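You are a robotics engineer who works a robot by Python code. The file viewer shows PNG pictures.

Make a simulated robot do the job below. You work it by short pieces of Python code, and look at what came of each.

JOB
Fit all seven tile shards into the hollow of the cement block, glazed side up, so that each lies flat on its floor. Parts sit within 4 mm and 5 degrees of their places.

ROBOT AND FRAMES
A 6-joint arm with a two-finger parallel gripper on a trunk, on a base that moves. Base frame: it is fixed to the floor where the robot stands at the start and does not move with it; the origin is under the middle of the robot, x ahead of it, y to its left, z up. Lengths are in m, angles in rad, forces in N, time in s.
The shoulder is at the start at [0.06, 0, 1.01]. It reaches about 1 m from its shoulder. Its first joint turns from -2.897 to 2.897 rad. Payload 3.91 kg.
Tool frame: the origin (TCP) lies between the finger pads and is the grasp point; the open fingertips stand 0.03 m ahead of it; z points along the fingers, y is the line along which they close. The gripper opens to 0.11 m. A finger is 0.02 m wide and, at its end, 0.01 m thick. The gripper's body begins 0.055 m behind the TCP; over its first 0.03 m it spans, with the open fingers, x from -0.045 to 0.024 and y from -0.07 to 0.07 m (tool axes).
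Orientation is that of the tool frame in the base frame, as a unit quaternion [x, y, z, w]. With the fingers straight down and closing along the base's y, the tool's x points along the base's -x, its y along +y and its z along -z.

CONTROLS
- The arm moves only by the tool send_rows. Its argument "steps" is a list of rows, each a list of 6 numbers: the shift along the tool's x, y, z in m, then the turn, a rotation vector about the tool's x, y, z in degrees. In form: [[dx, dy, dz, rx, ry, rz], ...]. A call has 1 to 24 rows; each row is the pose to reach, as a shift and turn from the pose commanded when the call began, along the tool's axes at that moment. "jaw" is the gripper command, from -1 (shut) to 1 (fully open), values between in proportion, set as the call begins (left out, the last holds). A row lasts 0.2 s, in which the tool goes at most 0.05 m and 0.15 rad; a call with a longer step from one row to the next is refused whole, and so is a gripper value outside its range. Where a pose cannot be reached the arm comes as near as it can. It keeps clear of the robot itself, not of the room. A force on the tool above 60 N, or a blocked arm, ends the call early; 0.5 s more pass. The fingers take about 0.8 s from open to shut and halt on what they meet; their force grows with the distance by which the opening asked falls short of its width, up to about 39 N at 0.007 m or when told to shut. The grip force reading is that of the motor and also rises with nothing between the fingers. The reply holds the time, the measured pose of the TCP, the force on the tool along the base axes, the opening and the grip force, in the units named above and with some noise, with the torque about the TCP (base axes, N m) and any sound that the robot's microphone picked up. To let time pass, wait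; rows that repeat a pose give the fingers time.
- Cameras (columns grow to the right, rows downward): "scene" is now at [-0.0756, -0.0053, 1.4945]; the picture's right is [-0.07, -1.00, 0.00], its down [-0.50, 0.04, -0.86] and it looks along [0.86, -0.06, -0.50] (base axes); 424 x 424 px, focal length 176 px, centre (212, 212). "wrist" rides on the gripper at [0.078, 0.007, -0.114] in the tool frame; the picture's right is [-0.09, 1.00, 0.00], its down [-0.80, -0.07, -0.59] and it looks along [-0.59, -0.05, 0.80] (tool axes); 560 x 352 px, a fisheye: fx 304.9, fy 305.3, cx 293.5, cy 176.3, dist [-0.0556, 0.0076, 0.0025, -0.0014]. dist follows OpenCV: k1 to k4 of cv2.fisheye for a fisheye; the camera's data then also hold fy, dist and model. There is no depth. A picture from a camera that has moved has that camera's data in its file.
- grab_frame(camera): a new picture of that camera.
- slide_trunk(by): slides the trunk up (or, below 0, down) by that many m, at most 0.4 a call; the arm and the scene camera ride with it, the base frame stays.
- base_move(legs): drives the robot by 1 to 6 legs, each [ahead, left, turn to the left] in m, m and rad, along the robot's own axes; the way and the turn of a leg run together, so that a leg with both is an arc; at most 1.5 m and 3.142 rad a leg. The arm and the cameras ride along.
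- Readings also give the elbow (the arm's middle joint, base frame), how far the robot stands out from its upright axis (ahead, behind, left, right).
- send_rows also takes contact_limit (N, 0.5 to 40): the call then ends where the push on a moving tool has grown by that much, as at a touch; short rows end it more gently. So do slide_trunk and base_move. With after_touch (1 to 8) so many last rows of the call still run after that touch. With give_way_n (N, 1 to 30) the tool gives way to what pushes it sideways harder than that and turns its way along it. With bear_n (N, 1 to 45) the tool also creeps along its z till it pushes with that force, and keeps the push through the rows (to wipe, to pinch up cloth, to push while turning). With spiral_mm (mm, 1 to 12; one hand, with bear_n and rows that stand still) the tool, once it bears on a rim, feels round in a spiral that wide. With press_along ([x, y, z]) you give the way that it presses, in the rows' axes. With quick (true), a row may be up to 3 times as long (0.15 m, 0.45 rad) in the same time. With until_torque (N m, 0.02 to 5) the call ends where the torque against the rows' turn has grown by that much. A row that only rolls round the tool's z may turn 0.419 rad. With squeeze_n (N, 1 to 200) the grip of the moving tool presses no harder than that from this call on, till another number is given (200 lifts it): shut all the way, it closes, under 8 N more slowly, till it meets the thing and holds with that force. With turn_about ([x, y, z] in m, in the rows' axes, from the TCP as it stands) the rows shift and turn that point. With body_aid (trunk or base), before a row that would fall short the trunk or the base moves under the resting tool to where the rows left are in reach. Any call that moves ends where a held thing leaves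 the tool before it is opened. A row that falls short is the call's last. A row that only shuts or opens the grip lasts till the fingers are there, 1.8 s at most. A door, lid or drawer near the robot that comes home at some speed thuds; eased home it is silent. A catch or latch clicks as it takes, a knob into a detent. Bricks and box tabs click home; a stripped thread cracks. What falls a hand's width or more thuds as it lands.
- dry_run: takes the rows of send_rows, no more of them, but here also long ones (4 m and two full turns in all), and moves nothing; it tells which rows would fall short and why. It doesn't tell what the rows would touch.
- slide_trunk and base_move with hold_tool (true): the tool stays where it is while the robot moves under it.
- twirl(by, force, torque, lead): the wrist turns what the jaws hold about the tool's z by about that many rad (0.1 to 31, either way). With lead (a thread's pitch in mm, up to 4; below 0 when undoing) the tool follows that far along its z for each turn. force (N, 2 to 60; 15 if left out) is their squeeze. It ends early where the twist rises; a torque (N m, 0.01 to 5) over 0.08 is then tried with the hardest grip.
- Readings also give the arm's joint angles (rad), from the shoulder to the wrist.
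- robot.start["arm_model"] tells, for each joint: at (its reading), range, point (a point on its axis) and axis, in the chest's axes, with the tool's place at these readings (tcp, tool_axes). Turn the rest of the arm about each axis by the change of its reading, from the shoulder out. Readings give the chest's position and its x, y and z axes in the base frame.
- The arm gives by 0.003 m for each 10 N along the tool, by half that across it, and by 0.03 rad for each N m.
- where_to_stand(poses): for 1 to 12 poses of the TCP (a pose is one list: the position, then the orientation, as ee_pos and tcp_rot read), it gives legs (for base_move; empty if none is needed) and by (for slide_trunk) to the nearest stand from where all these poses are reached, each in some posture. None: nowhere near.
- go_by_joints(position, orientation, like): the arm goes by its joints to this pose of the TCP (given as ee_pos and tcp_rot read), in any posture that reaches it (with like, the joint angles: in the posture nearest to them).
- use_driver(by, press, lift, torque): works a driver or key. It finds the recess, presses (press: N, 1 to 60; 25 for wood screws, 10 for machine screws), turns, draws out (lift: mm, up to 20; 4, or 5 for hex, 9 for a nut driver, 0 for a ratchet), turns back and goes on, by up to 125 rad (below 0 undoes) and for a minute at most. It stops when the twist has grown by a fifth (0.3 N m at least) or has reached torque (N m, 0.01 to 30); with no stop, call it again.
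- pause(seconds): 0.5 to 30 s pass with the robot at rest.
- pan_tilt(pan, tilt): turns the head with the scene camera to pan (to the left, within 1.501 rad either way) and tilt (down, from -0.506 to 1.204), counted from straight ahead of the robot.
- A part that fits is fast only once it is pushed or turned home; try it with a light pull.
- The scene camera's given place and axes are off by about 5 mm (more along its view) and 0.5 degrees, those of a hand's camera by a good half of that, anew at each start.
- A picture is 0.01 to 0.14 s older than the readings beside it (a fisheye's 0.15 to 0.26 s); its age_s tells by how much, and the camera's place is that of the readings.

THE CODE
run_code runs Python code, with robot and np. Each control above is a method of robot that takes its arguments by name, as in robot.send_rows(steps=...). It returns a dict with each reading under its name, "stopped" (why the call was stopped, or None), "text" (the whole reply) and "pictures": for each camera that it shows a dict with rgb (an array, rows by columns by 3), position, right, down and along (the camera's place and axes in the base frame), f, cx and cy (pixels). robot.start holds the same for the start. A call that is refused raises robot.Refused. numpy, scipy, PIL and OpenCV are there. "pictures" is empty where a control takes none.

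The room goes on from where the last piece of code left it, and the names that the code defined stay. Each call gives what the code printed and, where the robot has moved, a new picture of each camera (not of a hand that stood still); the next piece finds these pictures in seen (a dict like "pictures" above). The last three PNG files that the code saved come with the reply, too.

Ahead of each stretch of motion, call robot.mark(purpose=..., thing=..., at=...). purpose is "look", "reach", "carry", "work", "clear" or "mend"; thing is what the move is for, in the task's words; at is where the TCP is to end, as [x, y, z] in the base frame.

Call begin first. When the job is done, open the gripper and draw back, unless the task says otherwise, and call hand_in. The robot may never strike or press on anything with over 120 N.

Request:
begin()

```text
The code runs in /workdir/runs/start0.
t: 0.0
ee_pos: [0.4996, 0.3176, 1.2054]
tcp_rot: [0.0, 1.0, -0.002, 0.0]
contact_force: [0.7, 0.0, -0.2]
ft_torque: [-0.01, 0.0, 0.0]
width: 0.1097
gripper_force: 0.0
joint angles: [-0.744, 0.525, 0.0, 0.897, 0.0, 1.719, 0.744]
elbow: [0.1858, 0.1201, 1.4059]
trunk travel left (down, up): [-0.425, 0.115]
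robot x, y, heading: [-0.003, 0.0015, 0.001]
stands out: [0.55, 0.28, 0.414, 0.28]
chest position: [0.0019, 0.0005, 1.0097]
chest axes: [[1.0, 0.0, -0.0008], [0.0, 1.0, -0.0011], [0.0008, 0.0011, 1.0]]
head pan, tilt: [-0.075, 0.527]
at 0 s; pictures: scene, wrist
```

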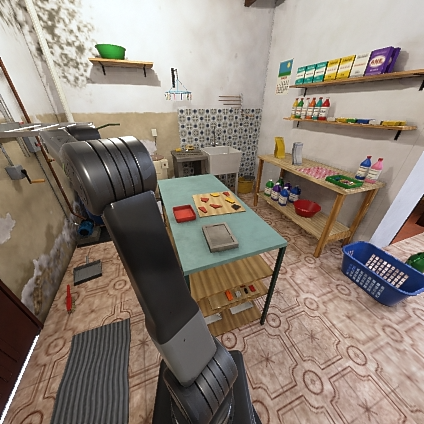

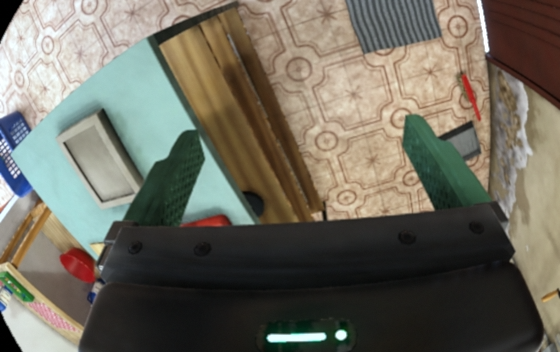

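```python
import json, os
from PIL import Image
print(robot.start.keys())
for k,v in robot.start.items():
    if k!='pictures': print(k, v)
for c,p in robot.start['pictures'].items():
    print(c, {k:(v if k!='rgb' else v.shape) for k,v in p.items()})
im=Image.fromarray(robot.start['pictures']['scene']['rgb'])
im.crop((150,160,300,290)).resize((1050,910),Image.LANCZOS).save('a.png')
print(os.getcwd(), os.listdir('.'))
print([m for m in dir(robot) if not m.startswith('_')])
```

```text
dict_keys(['stopped', 'text', 't', 'ee_pos', 'tcp_rot', 'contact_force', 'ft_torque', 'width', 'gripper_force', 'joint angles', 'elbow', 'trunk travel left (down, up)', 'robot x, y, heading', 'stands out', 'chest position', 'chest axes', 'head pan, tilt', 'pictures', 'arm_model'])
stopped None
text t: 0.0
ee_pos: [0.4996, 0.3176, 1.2054]
tcp_rot: [0.0, 1.0, -0.002, 0.0]
contact_force: [0.7, 0.0, -0.2]
ft_torque: [-0.01, 0.0, 0.0]
width: 0.1097
gripper_force: 0.0
joint angles: [-0.744, 0.525, 0.0, 0.897, 0.0, 1.719, 0.744]
elbow: [0.1858, 0.1201, 1.4059]
trunk travel left (down, up): [-0.425, 0.115]
robot x, y, heading: [-0.003, 0.0015, 0.001]
stands out: [0.55, 0.28, 0.414, 0.28]
chest position: [0.0019, 0.0005, 1.0097]
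chest axes: [[1.0, 0.0, -0.0008], [0.0, 1.0, -0.0011], [0.0008, 0.0011, 1.0]]
head pan, tilt: [-0.075, 0.527]
t 0.0
ee_pos [0.4996, 0.3176, 1.2054]
tcp_rot [0.0, 1.0, -0.002, 0.0]
contact_force [0.7, 0.0, -0.2]
ft_torque [-0.01, 0.0, 0.0]
width 0.1097
gripper_force 0.0
joint angles [-0.744, 0.525, 0.0, 0.897, 0.0, 1.719, 0.744]
elbow [0.1858, 0.1201, 1.4059]
trunk travel left (down, up) [-0.425, 0.115]
robot x, y, heading [-0.003, 0.0015, 0.001]
stands out [0.55, 0.28, 0.414, 0.28]
chest position [0.0019, 0.0005, 1.0097]
chest axes [[1.0, 0.0, -0.0008], [0.0, 1.0, -0.0011], [0.0008, 0.0011, 1.0]]
head pan, tilt [-0.075, 0.527]
arm_model {'at': [-0.74368, 0.525, 0.0, 0.89727, -0.00017, 1.71915, 0.74386], 'range': [[-2.86234, 2.86234], [-1.46608, 2.05949], [0.0, 0.0], [0.03491, 2.6529], [-2.86234, 2.86234], [-2.00713, 2.00713], [-3.00197, 3.00197]], 'point': [[0.0593, -0.0009, -0.1798], [0.0592, -0.0011, 0.0002], [0.1067, 0.0425, 0.1119], [0.1857, 0.1151, 0.3975], [0.275, 0.1973, 0.3653], [0.4972, 0.3132, 0.4018], [0.4973, 0.3133, 0.3318]], 'axis': [[0.0008, 0.0011, -1.0], [-0.677, 0.736, 0.0003], [0.0, 0.0, 0.0], [-0.677, 0.736, 0.0003], [0.7278, 0.6694, 0.1492], [-0.677, 0.736, 0.0001], [0.0009, 0.001, -1.0]], 'slides': [False, False, False, False, False, False, False], 'tcp': [0.4974, 0.3134, 0.1968], 'tool_axes': [[-1.0, 0.0002, -0.0009], [0.0002, 1.0, 0.001], [0.0009, 0.001, -1.0]]}
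scene {'position': array([-0.0756, -0.0053,  1.4945]), 'right': array([-0.0742, -0.9972,  0.0012]), 'down': array([-0.5029,  0.0364, -0.8636]), 'along': array([ 0.8612, -0.0647, -0.5042]), 'f': 175.9, 'cx': 212.0, 'cy': 212.0, 'age_s': 0.038, 'rgb': (424, 424, 3)}
wrist {'position': array([0.4212, 0.3226, 1.317 ]), 'right': array([ 0.0881,  0.9961, -0.001 ]), 'down': array([ 0.8015, -0.0702,  0.5938]), 'along': array([ 0.5915, -0.0531, -0.8046]), 'f': 304.9, 'cx': 293.5, 'cy': 176.3, 'fy': 305.3, 'dist': array([-0.0556,  0.0076,  0.0025, -0.0014]), 'model': 'fisheye', 'age_s': 0.221, 'rgb': (352, 560, 3)}
/workdir/runs/start0 ['now.json', '.link', '.new', 'a.png', '.mark', '.shown', 'printed.txt', 'pics']
['Refused', 'start']
at 0 s; pictures: a.png
```

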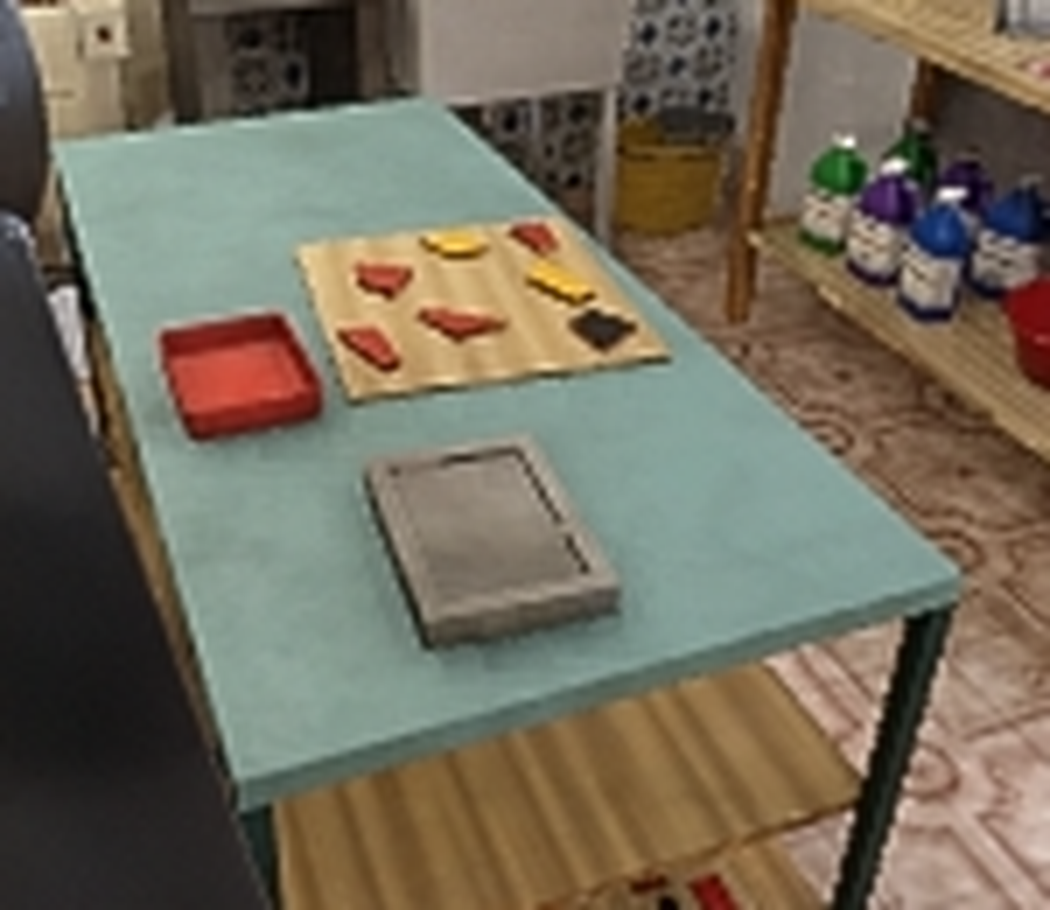

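```python
import cv2
from scipy.spatial.transform import Rotation as R
def ray(p,uv):
    uv=np.atleast_2d(np.array(uv,float))
    if p.get('model')=='fisheye':
        K=np.array([[p['f'],0,p['cx']],[0,p['fy'],p['cy']],[0,0,1]])
        n=cv2.fisheye.undistortPoints(uv.reshape(-1,1,2),K,np.array(p['dist'],float)).reshape(-1,2)
    else:
        n=(uv-[p['cx'],p['cy']])/p['f']
    d=n[:,:1]*p['right']+n[:,1:]*p['down']+p['along']
    return d/np.linalg.norm(d,axis=1,keepdims=True)
def onz(p,uv,z):
    d=ray(p,uv); t=(z-p['position'][2])/d[:,2]
    return p['position']+d*t[:,None]
def proj(p,X):
    X=np.atleast_2d(np.array(X,float))-p['position']
    c=np.stack([X@p['right'],X@p['down'],X@p['along']],1)
    if p.get('model')=='fisheye':
        r=np.hypot(c[:,0],c[:,1]); th=np.arctan2(r,c[:,2]); k=p['dist']
        td=th*(1+k[0]*th**2+k[1]*th**4+k[2]*th**6+k[3]*th**8)
        s=td/np.maximum(r,1e-12)
        return np.stack([p['f']*c[:,0]*s+p['cx'],p['fy']*c[:,1]*s+p['cy']],1)
    return c[:,:2]/c[:,2:]*p['f']+[p['cx'],p['cy']]
def tri(obs):
    A=np.zeros((3,3));b=np.zeros(3)
    for p,uv in obs:
        d=ray(p,uv)[0];M=np.eye(3)-np.outer(d,d);A+=M;b+=M@p['position']
    X=np.linalg.solve(A,b)
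    return X,[np.round(proj(p,X)[0]-uv,1) for p,uv in obs]
def crop(p,box,s,name):
    Image.fromarray(p['rgb']).crop(box).resize((int((box[2]-box[0])*s),int((box[3]-box[1])*s)),Image.BICUBIC).save(name)
S0=robot.start['pictures']['scene'];W0=robot.start['pictures']['wrist']
crop(W0,(0,20,280,260),4,'a.png')
sc=lambda x,y:np.array([150+x/7-.5,160+y/7-.5])
print(tri([(S0,sc(240,785)),(W0,[149,37])]))
print(tri([(S0,sc(960,578)),(W0,[13,152])]))
```

```text
(array([0.46458584, 0.08424526, 0.8723421 ]), [array([-1.4,  1.5]), array([-3.5,  4.2])])
(array([ 0.61734478, -0.45328854,  0.87115479]), [array([-0.8,  2.4]), array([-2. ,  4.4])])
at 0 s; pictures: a.png
```

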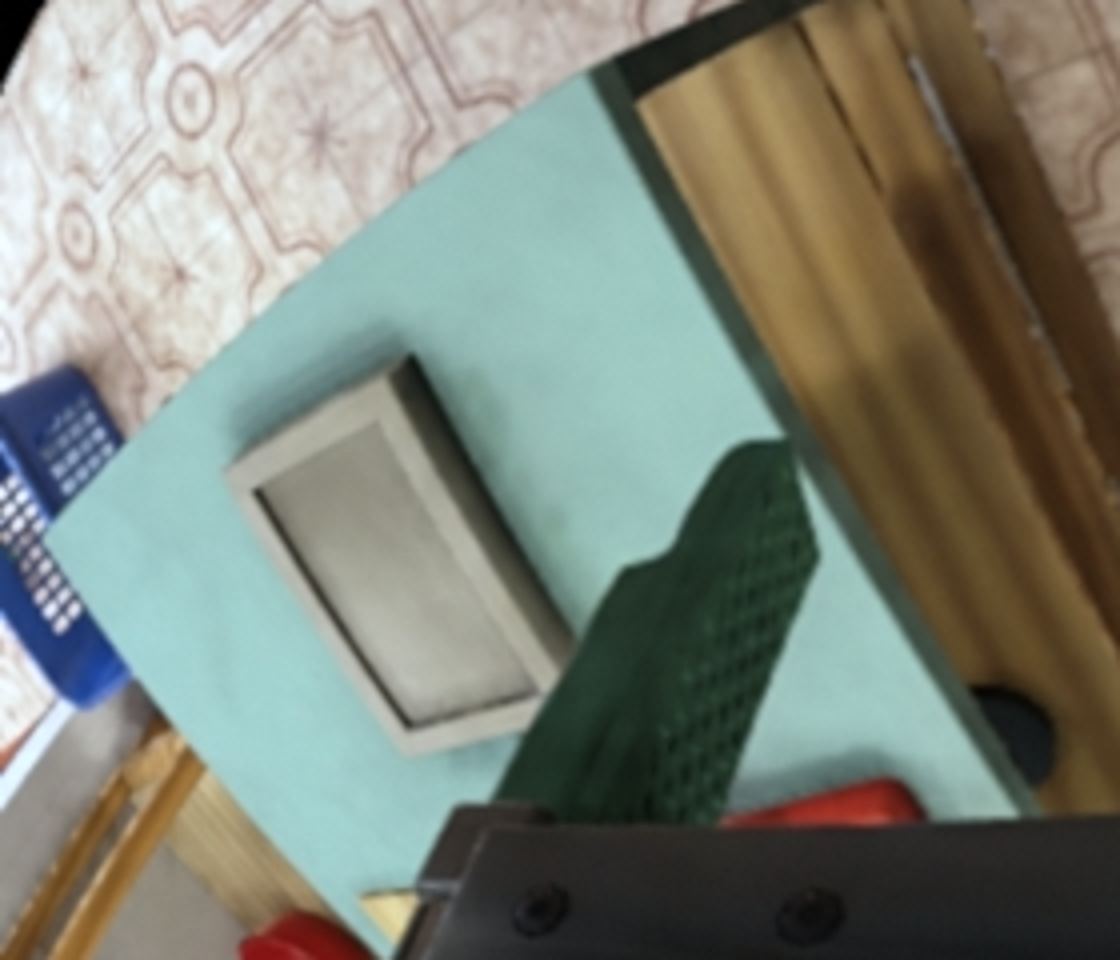

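```python
for z in (0.85,0.87):
  print(z)
  for n,uv in dict(tNL=(240,785),tNR=(960,578),tFL=(55,145),tFR=(420,97),bNL=(350,402),bNR=(670,358),bFL=(298,245),bFR=(565,215),blkNL=(425,648),blkNR=(620,608),trayN=(200,440),s1=(370,348),s2=(383,280),s3=(460,322),s4=(453,243),s5=(535,237),s6=(560,283),s7=(603,328)).items():
    print(n,np.round(onz(S0,sc(*uv),z)[0],3))
# rectified top view
def topview(p,x0,x1,y0,y1,z,res):
    # image: up = +x, right = -y
    xs=np.arange(x1,x0,-res); ys=np.arange(y1,y0,-res)
    X,Y=np.meshgrid(xs,ys,indexing='ij')
    uv=proj(p,np.stack([X.ravel(),Y.ravel(),np.full(X.size,z)],1)).reshape(X.shape+(2,)).astype(np.float32)
    return cv2.remap(p['rgb'],uv[...,0],uv[...,1],cv2.INTER_CUBIC)
Image.fromarray(topview(S0,0,2.2,-1,1,0.87,0.002)).save('a.png')
Image.fromarray(S0['rgb']).resize((1060,1060),Image.BICUBIC).save('b.png')
```

```text
0.85
tNL [0.492 0.082 0.85 ]
tNR [ 0.66  -0.482  0.85 ]
tFL [1.728 0.436 0.85 ]
tFR [ 1.918 -0.125  0.85 ]
bNL [0.964 0.003 0.85 ]
bNR [ 1.027 -0.334  0.85 ]
bFL [1.341 0.063 0.85 ]
bFR [ 1.411 -0.285  0.85 ]
blkNL [ 0.612 -0.048  0.85 ]
blkNR [ 0.645 -0.202  0.85 ]
trayN [0.906 0.145 0.85 ]
s1 [ 1.072 -0.019  0.85 ]
s2 [ 1.234 -0.039  0.85 ]
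s3 [ 1.123 -0.12   0.85 ]
s4 [ 1.333 -0.13   0.85 ]
s5 [ 1.344 -0.236  0.85 ]
s6 [ 1.212 -0.246  0.85 ]
s7 [ 1.098 -0.276  0.85 ]
0.87
tNL [0.475 0.079 0.87 ]
tNR [ 0.638 -0.467  0.87 ]
tFL [1.672 0.422 0.87 ]
tFR [ 1.856 -0.122  0.87 ]
bNL [0.932 0.003 0.87 ]
bNR [ 0.993 -0.323  0.87 ]
bFL [1.297 0.061 0.87 ]
bFR [ 1.365 -0.277  0.87 ]
blkNL [ 0.59  -0.047  0.87 ]
blkNR [ 0.622 -0.196  0.87 ]
trayN [0.876 0.141 0.87 ]
s1 [ 1.036 -0.019  0.87 ]
s2 [ 1.194 -0.038  0.87 ]
s3 [ 1.086 -0.117  0.87 ]
s4 [ 1.289 -0.127  0.87 ]
s5 [ 1.3   -0.229  0.87 ]
s6 [ 1.172 -0.239  0.87 ]
s7 [ 1.062 -0.267  0.87 ]
at 0 s; pictures: a.png, b.png
```

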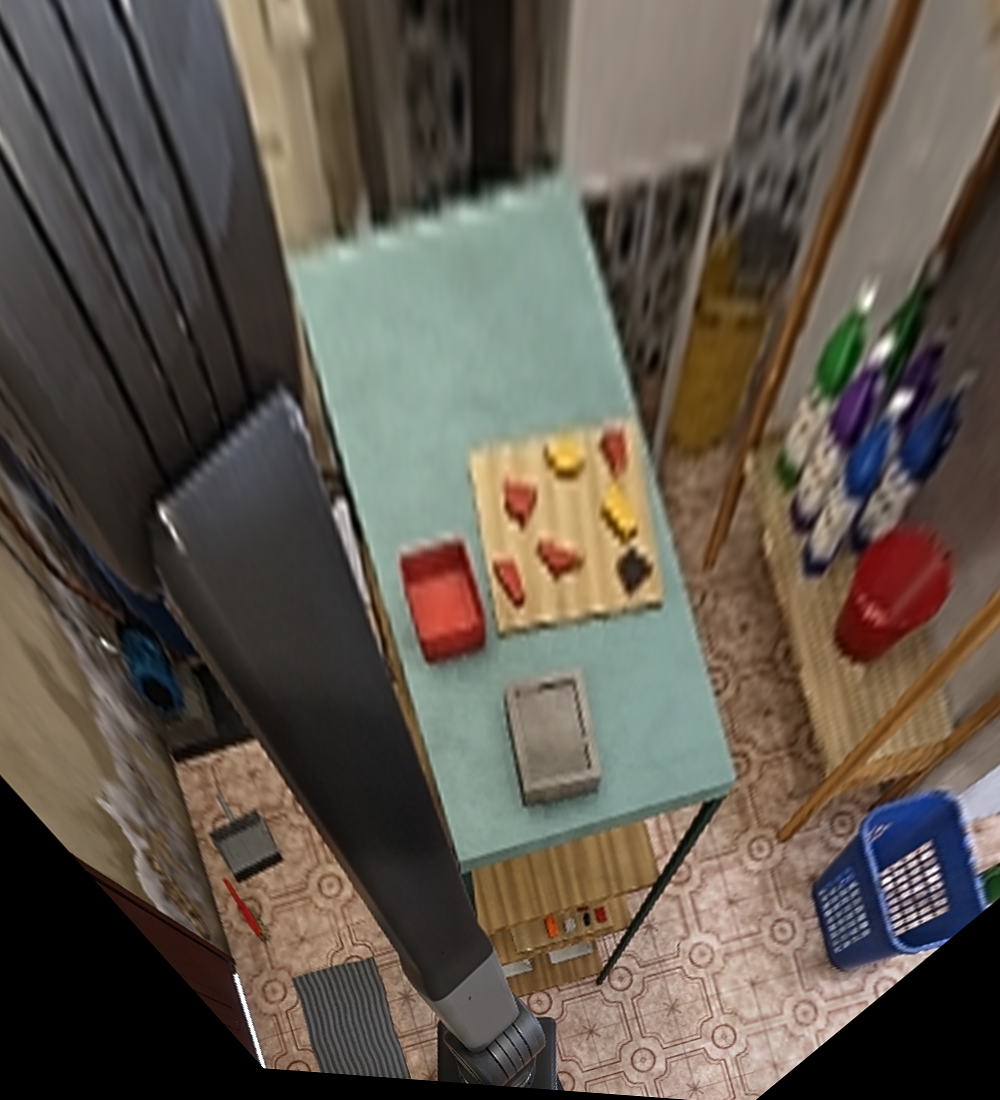

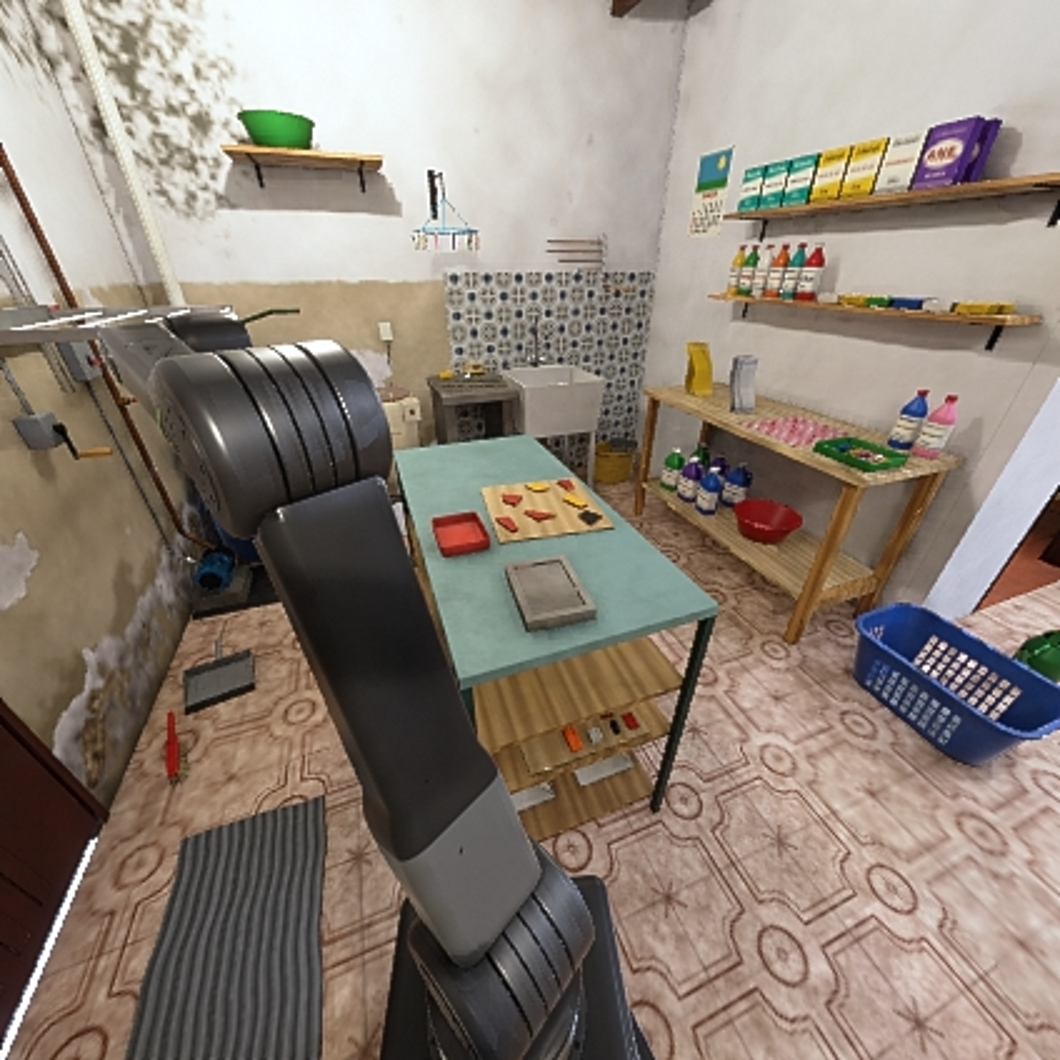

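```python
im=topview(S0,-0.5,3.0,-2,1.8,0.0,0.004).copy()
def px(x,y): return (int((1.8-y)/0.004),int((3.0-x)/0.004))
T=[(0.475,0.079),(0.638,-0.467),(1.856,-0.122),(1.672,0.422)]
cv2.polylines(im,[np.array([px(*t) for t in T])],True,(0,255,0),1)
for x in np.arange(-0.5,3,0.5):
    cv2.line(im,px(x,1.8),px(x,-2),(0,0,255),1); cv2.putText(im,f'x{x}',px(x,1.8),0,0.5,(255,255,0),1)
for y in np.arange(-2,1.8,0.5):
    cv2.line(im,px(3,y),px(-.5,y),(0,0,255),1); cv2.putText(im,f'y{y}',px(2.9,y),0,0.5,(255,255,0),1)
Image.fromarray(im).save('a.png')
q=[0,1,0,0]
poses=[[x,y,z]+q for x,y in [(0.7,-0.11),(1.036,-0.019),(1.29,-0.127),(1.3,-0.229),(1.06,-0.267)] for z in (0.9,1.1)]
print(robot.where_to_stand(poses=poses))
```

```text
{'stopped': None, 'text': 'legs: [[1.05, -0.675, 0.0], [0.0, 0.0, 0.524]]\nby: 0.1', 'legs': [[1.05, -0.675, 0.0], [0.0, 0.0, 0.524]], 'by': 0.1, 'pictures': {}}
at 0 s; pictures: scene, wrist, a.png
```

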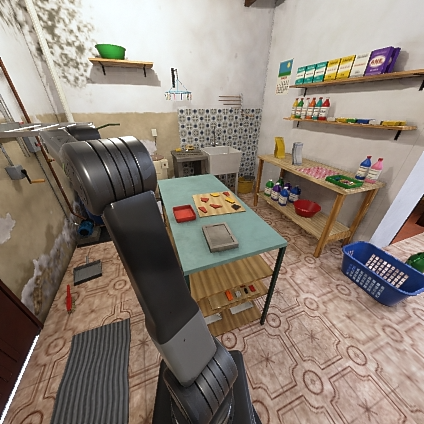

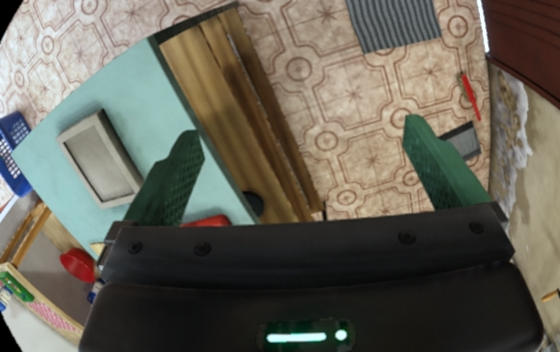

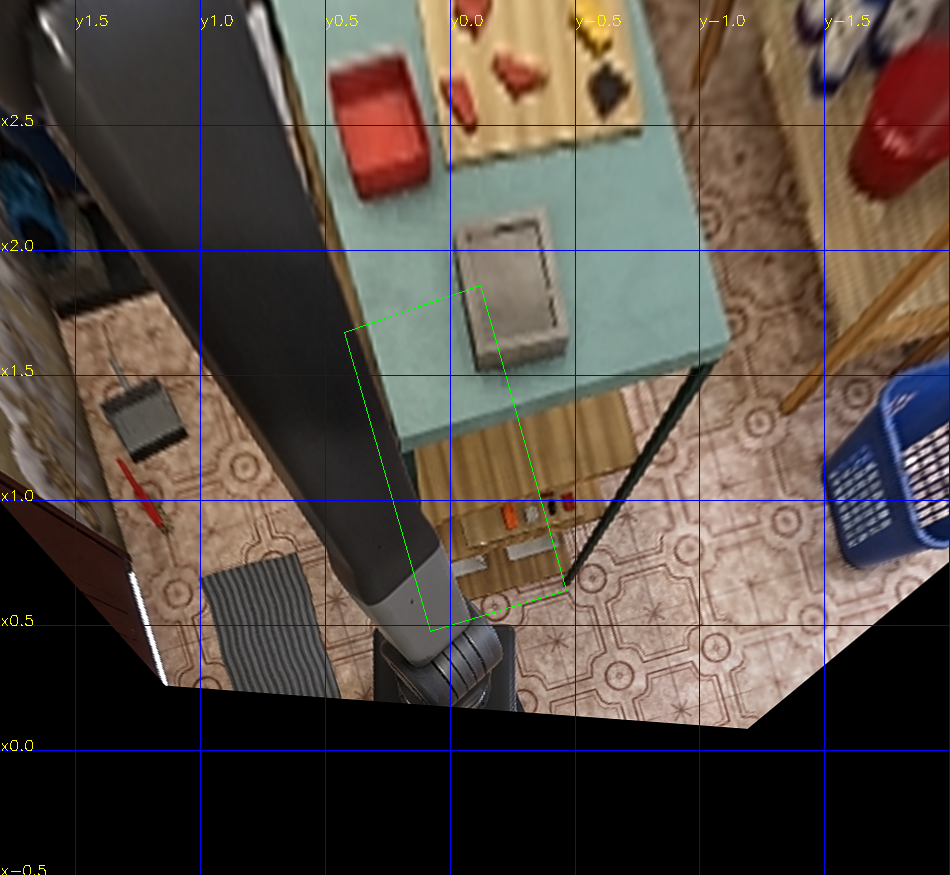

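```python
robot.mark(purpose="look",thing="floor on the way to the table's side",at=[0.4996,0.3176,1.2054])
r=robot.pan_tilt(pan=-0.7,tilt=0.85)
print(r['text'])
S1=r['pictures']['scene'] if 'scene' in r['pictures'] else robot.grab_frame(camera='scene')['pictures']['scene']
im=topview(S1,-1,2.2,-2.2,1,0.0,0.004).copy()
def px(x,y): return (int((1-y)/0.004),int((2.2-x)/0.004))
cv2.polylines(im,[np.array([px(*t) for t in T])],True,(0,255,0),1)
for x in np.arange(-1,2.2,0.5):
    cv2.line(im,px(x,1),px(x,-2.2),(0,0,255),1); cv2.putText(im,f'x{x}',px(x,1),0,0.5,(255,255,0),1)
for y in np.arange(-2,1,0.5):
    cv2.line(im,px(3,y),px(-1,y),(0,0,255),1); cv2.putText(im,f'y{y}',px(2.1,y),0,0.5,(255,255,0),1)
Image.fromarray(im).save('a.png')
```

```text
t: 1.4
ee_pos: [0.4995, 0.3179, 1.2055]
tcp_rot: [0.0, 1.0, -0.002, -0.001]
contact_force: [-0.4, -0.3, -0.1]
ft_torque: [-0.04, 0.01, 0.01]
width: 0.1097
gripper_force: 0.0
joint angles: [-0.745, 0.525, 0.0, 0.895, 0.0, 1.721, 0.745]
elbow: [0.1858, 0.1201, 1.4059]
trunk travel left (down, up): [-0.425, 0.115]
robot x, y, heading: [-0.003, 0.0015, 0.001]
stands out: [0.55, 0.28, 0.415, 0.28]
chest position: [0.0019, 0.0005, 1.0097]
chest axes: [[1.0, 0.0, -0.0008], [0.0, 1.0, -0.0011], [0.0008, 0.0011, 1.0]]
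head pan, tilt: [-0.698, 0.852]
at 1 s; pictures: scene, wrist, a.png
```

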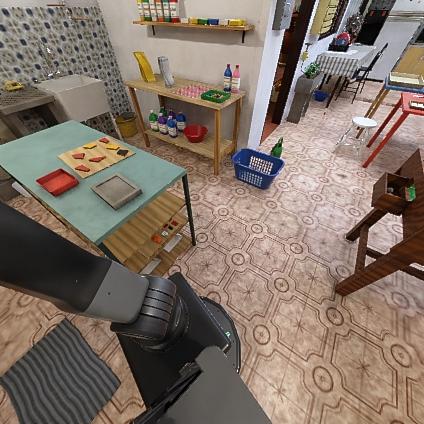

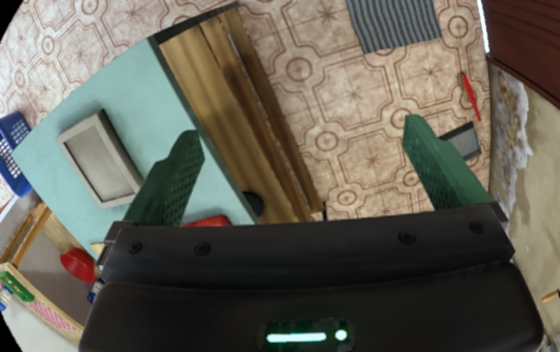

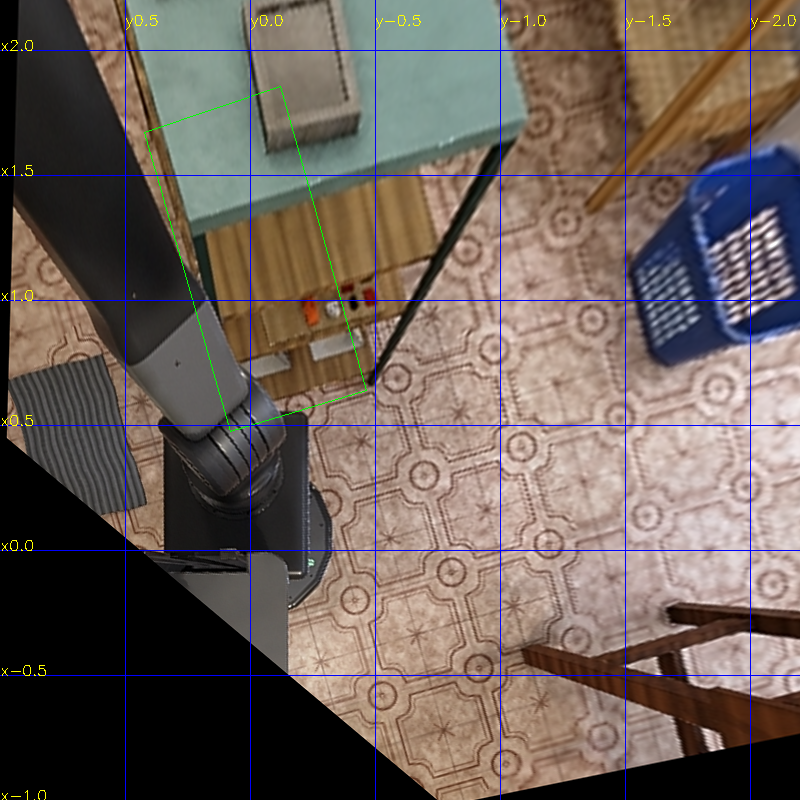

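```python
def rot2(a): return np.array([[np.cos(a),-np.sin(a)],[np.sin(a),np.cos(a)]])
def Vm(th):
    if abs(th)<1e-6: return np.eye(2)
    return np.array([[np.sin(th),-(1-np.cos(th))],[1-np.cos(th),np.sin(th)]])/th
def leg(a,b):
    th=b[2]-a[2]; d=rot2(-a[2])@(np.array(b[:2])-a[:2])
    return list(np.linalg.solve(Vm(th),d))+[th]
def path(a,l,n=30):
    return [np.array(a[:2])+rot2(a[2])@Vm(l[2]*s)@np.array(l[:2])*s for s in np.linspace(0,1,n)]
Tp=np.array([(0.475,0.079),(0.65,-0.475),(1.87,-0.125),(1.672,0.422)],np.float32)
a=np.array([-0.003,0.0015,0.001]);b=np.array([1.034,-0.715,1.847])
for w in ([0.40,-0.80,1.0],[0.42,-0.82,1.0],[0.42,-0.82,0.9],[0.5,-0.85,1.05]):
    w=np.array(w)
    l1=leg(a,w);l2=leg(w,b)
    print(w,np.round(l1,3),np.round(l2,3),[round(min(-cv2.pointPolygonTest(Tp,tuple(map(float,p)),True) for p in path(s,l)),3) for s,l in ((a,l1),(w,l2))])
```

```text
[ 0.4 -0.8  1. ] [-0.032 -0.935  0.999] [ 0.183 -0.633  0.847] [0.41, 0.337]
[ 0.42 -0.82  1.  ] [-0.024 -0.963  0.999] [ 0.2   -0.61   0.847] [0.415, 0.337]
[ 0.42 -0.82  0.9 ] [ 0.024 -0.956  0.899] [ 0.232 -0.604  0.947] [0.414, 0.337]
[ 0.5  -0.85  1.05] [ 0.008 -1.036  1.049] [ 0.205 -0.527  0.797] [0.398, 0.337]
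at 1 s; pictures: none, as the robot has not moved
```

```python
robot.mark(purpose="reach",thing="tile shards (drive to the table's long side)",at=[0.59,-0.32,1.205])
w=np.array([0.42,-0.82,1.0])
r=robot.base_move(legs=[[float(v) for v in leg(a,w)]])
print(r['text'])
r2=robot.pan_tilt(pan=0.0,tilt=0.8)
print(r2['text'])
```

```text
t: 6.5
ee_pos: [0.4256, -0.2283, 1.2049]
tcp_rot: [-0.478, 0.879, -0.001, 0.0]
contact_force: [0.6, 1.2, -0.7]
ft_torque: [0.0, 0.01, 0.04]
width: 0.1097
gripper_force: 0.0
joint angles: [-0.744, 0.525, 0.0, 0.895, 0.0, 1.721, 0.744]
elbow: [0.423, -0.6026, 1.4076]
trunk travel left (down, up): [-0.425, 0.115]
robot x, y, heading: [0.4152, -0.8142, 0.997]
stands out: [0.55, 0.28, 0.415, 0.28]
chest position: [0.4169, -0.8188, 1.0104]
chest axes: [[0.5447, 0.8386, -0.0008], [-0.8386, 0.5447, -0.0013], [-0.0006, 0.0014, 1.0]]
head pan, tilt: [-0.7, 0.852]
cut short: leg 1
t: 7.9
ee_pos: [0.4257, -0.2283, 1.205]
tcp_rot: [-0.478, 0.879, -0.001, 0.0]
contact_force: [-1.1, -0.2, -0.2]
ft_torque: [0.01, -0.03, 0.02]
width: 0.1097
gripper_force: 0.1
joint angles: [-0.744, 0.525, 0.0, 0.895, 0.0, 1.721, 0.744]
elbow: [0.423, -0.6026, 1.4076]
trunk travel left (down, up): [-0.425, 0.115]
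robot x, y, heading: [0.4151, -0.8142, 0.997]
stands out: [0.55, 0.28, 0.415, 0.28]
chest position: [0.4169, -0.8189, 1.0104]
chest axes: [[0.5448, 0.8386, -0.0008], [-0.8386, 0.5448, -0.0011], [-0.0005, 0.0013, 1.0]]
head pan, tilt: [-0.002, 0.801]
at 8 s; pictures: scene, wrist
```

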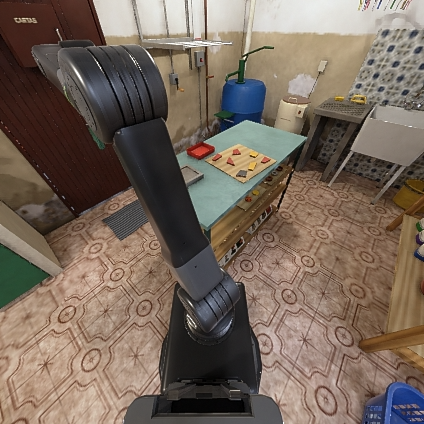

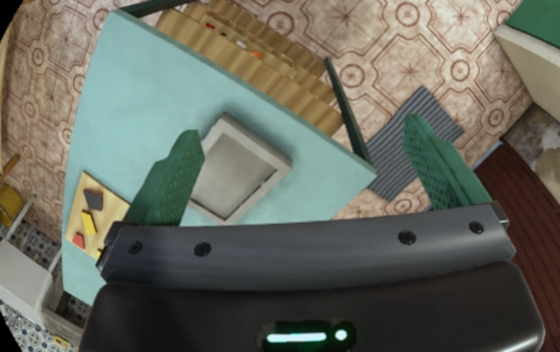

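```python
print(r['stopped'])
S2=seen['scene'];W2=seen['wrist']
print(tri([(S0,sc(960,578)),(W0,[12,154]),(W2,[109,12])]))
print(tri([(S0,sc(240,785)),(W0,[147,38]),(W2,[377,173])]))
a1=topview(S2,0.2,2.0,-1.0,0.6,0.865,0.002)
a2=topview(W2,0.2,2.0,-1.0,0.6,0.865,0.002)
Image.fromarray(np.hstack([a1,a2])).save('a.png')
crop(S2,(170,110,320,240),7,'b.png')
```

```text
None
(array([ 0.62125794, -0.4688169 ,  0.86610575]), [array([1.5, 2.5]), array([-1.8,  3.2]), array([1. , 6.2])])
(array([0.46345583, 0.07679019, 0.86219059]), [array([0.5, 3.2]), array([-2.8,  2.3]), array([-1.1,  6.2])])
at 8 s; pictures: a.png, b.png
```

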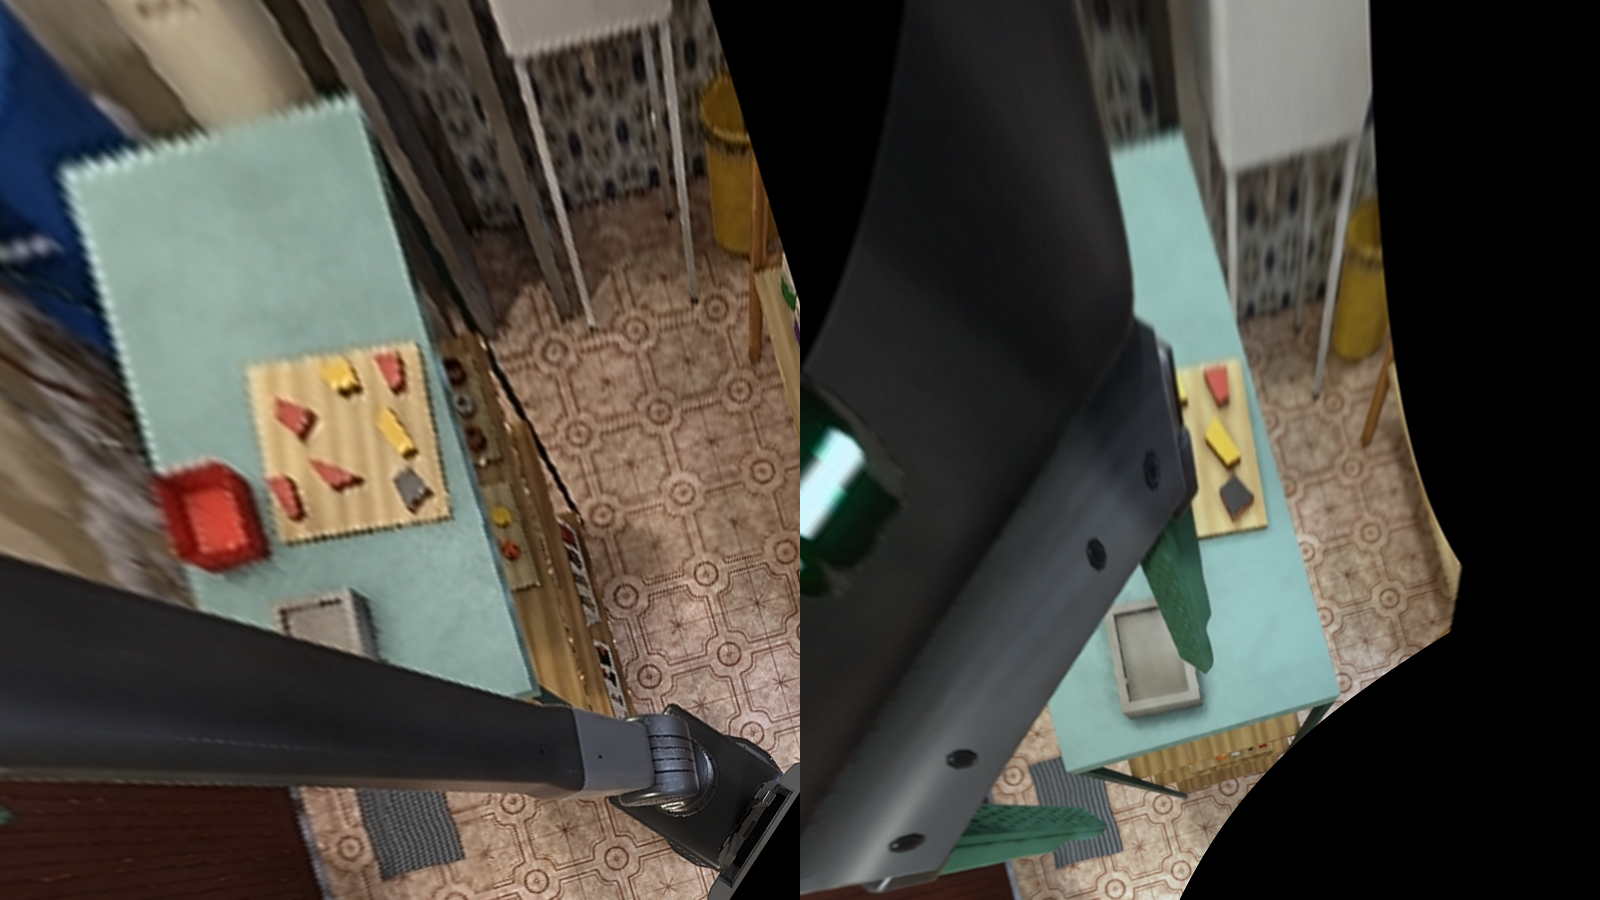

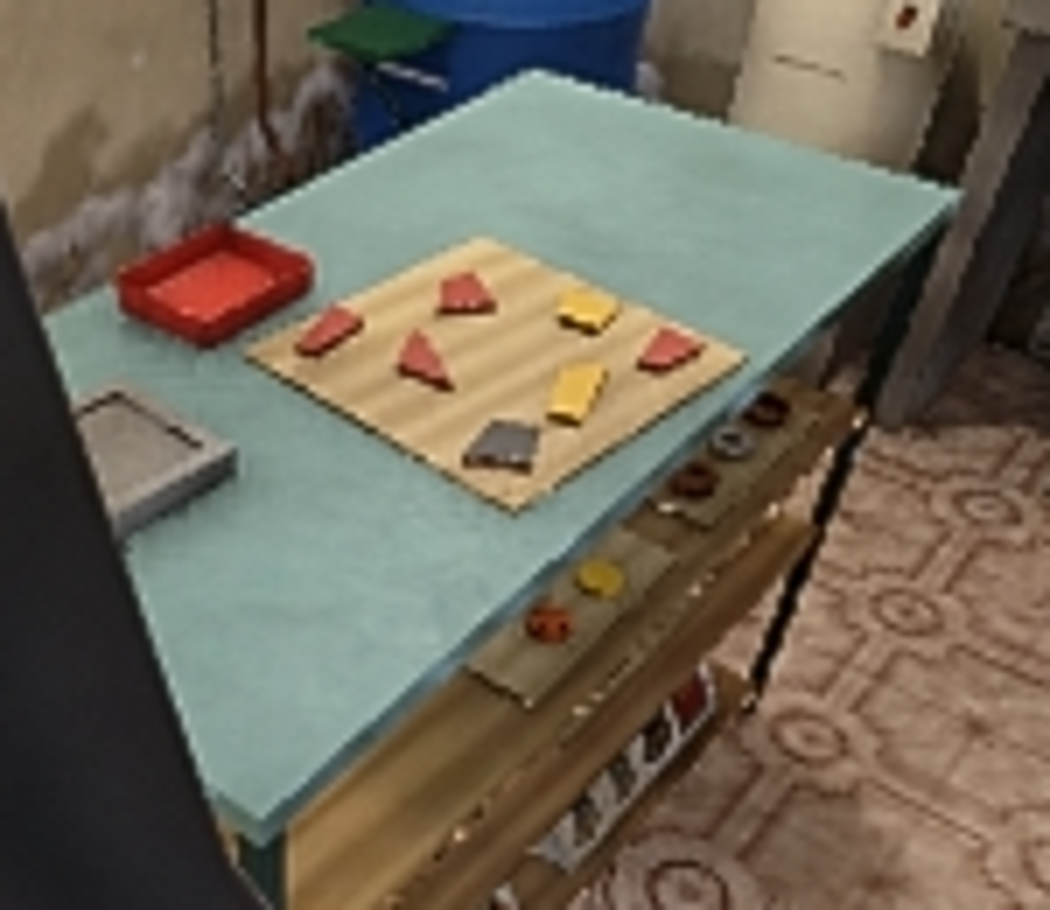

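```python
cur=np.array(r2['robot x, y, heading'])
b=np.array([1.025,-0.712,1.85])
l=leg(cur,b);print(l)
robot.mark(purpose="reach",thing="tile shards (drive to the table's long side)",at=[0.583,-0.318,1.205])
r=robot.base_move(legs=[[float(v) for v in l]])
print(r['text'])
```

```text
[np.float64(0.19650846328461619), np.float64(-0.6065176913911381), np.float64(0.8530000000000001)]
t: 11.6
ee_pos: [0.5971, -0.3241, 1.2041]
tcp_rot: [0.795, -0.606, 0.001, 0.0]
contact_force: [-0.1, 0.2, 0.4]
ft_torque: [0.0, 0.04, -0.01]
width: 0.1097
gripper_force: 0.1
joint angles: [-0.744, 0.525, 0.0, 0.895, 0.0, 1.721, 0.744]
elbow: [0.8711, -0.5705, 1.4057]
trunk travel left (down, up): [-0.425, 0.115]
robot x, y, heading: [1.035, -0.7173, 1.844]
stands out: [0.55, 0.28, 0.415, 0.28]
chest position: [1.0335, -0.7215, 1.0097]
chest axes: [[-0.2654, 0.9641, -0.0007], [-0.9641, -0.2654, -0.0013], [-0.0015, 0.0003, 1.0]]
head pan, tilt: [-0.002, 0.801]
at 12 s; pictures: scene, wrist
```

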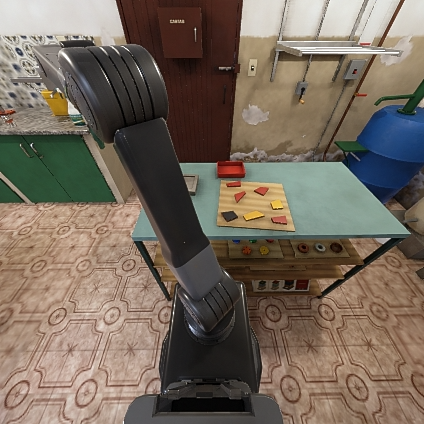

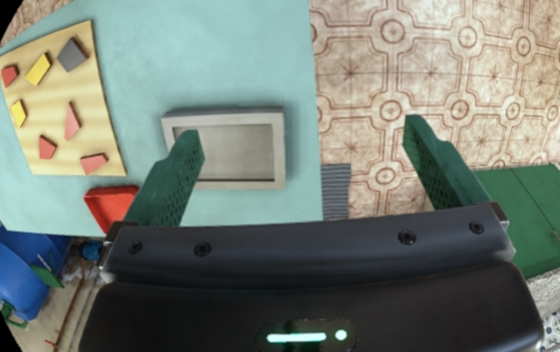

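```python
S3=seen['scene'];W3=seen['wrist']
def avg(cam,n=6):
    ps=[robot.grab_frame(camera=cam)['pictures'][cam] for i in range(n)]
    p=dict(ps[-1])
    p['rgb']=np.clip(np.mean([q['rgb'].astype(float) for q in ps],0)+.5,0,255).astype(np.uint8)
    for k in ('position','right','down','along'): p[k]=np.mean([q[k] for q in ps],0)
    p['_sd']=np.std([q['position'] for q in ps],0),np.std([q['along'] for q in ps],0),np.std([q['rgb'].astype(float) for q in ps],0).mean()
    return p
W3=avg('wrist');S3=avg('scene');print(W3['_sd'],S3['_sd'])
a1=topview(S3,0.5,1.4,-0.4,0.2,0.878,0.0008)
a2=topview(W3,0.5,1.4,-0.4,0.2,0.878,0.0008)
Image.fromarray(np.hstack([a1,a2])).save('a.png')
crop(W3,(0,0,300,220),4,'b.png')
print(robot.grab_frame(camera='wrist')['text'])
```

```text
(array([1.11022302e-16, 0.00000000e+00, 0.00000000e+00]), array([0.00000000e+00, 0.00000000e+00, 1.11022302e-16]), np.float64(3.5172590549748235)) (array([0., 0., 0.]), array([0.00000000e+00, 0.00000000e+00, 1.11022302e-16]), np.float64(0.6662446088938234))
taken
at 12 s; pictures: a.png, b.png
```

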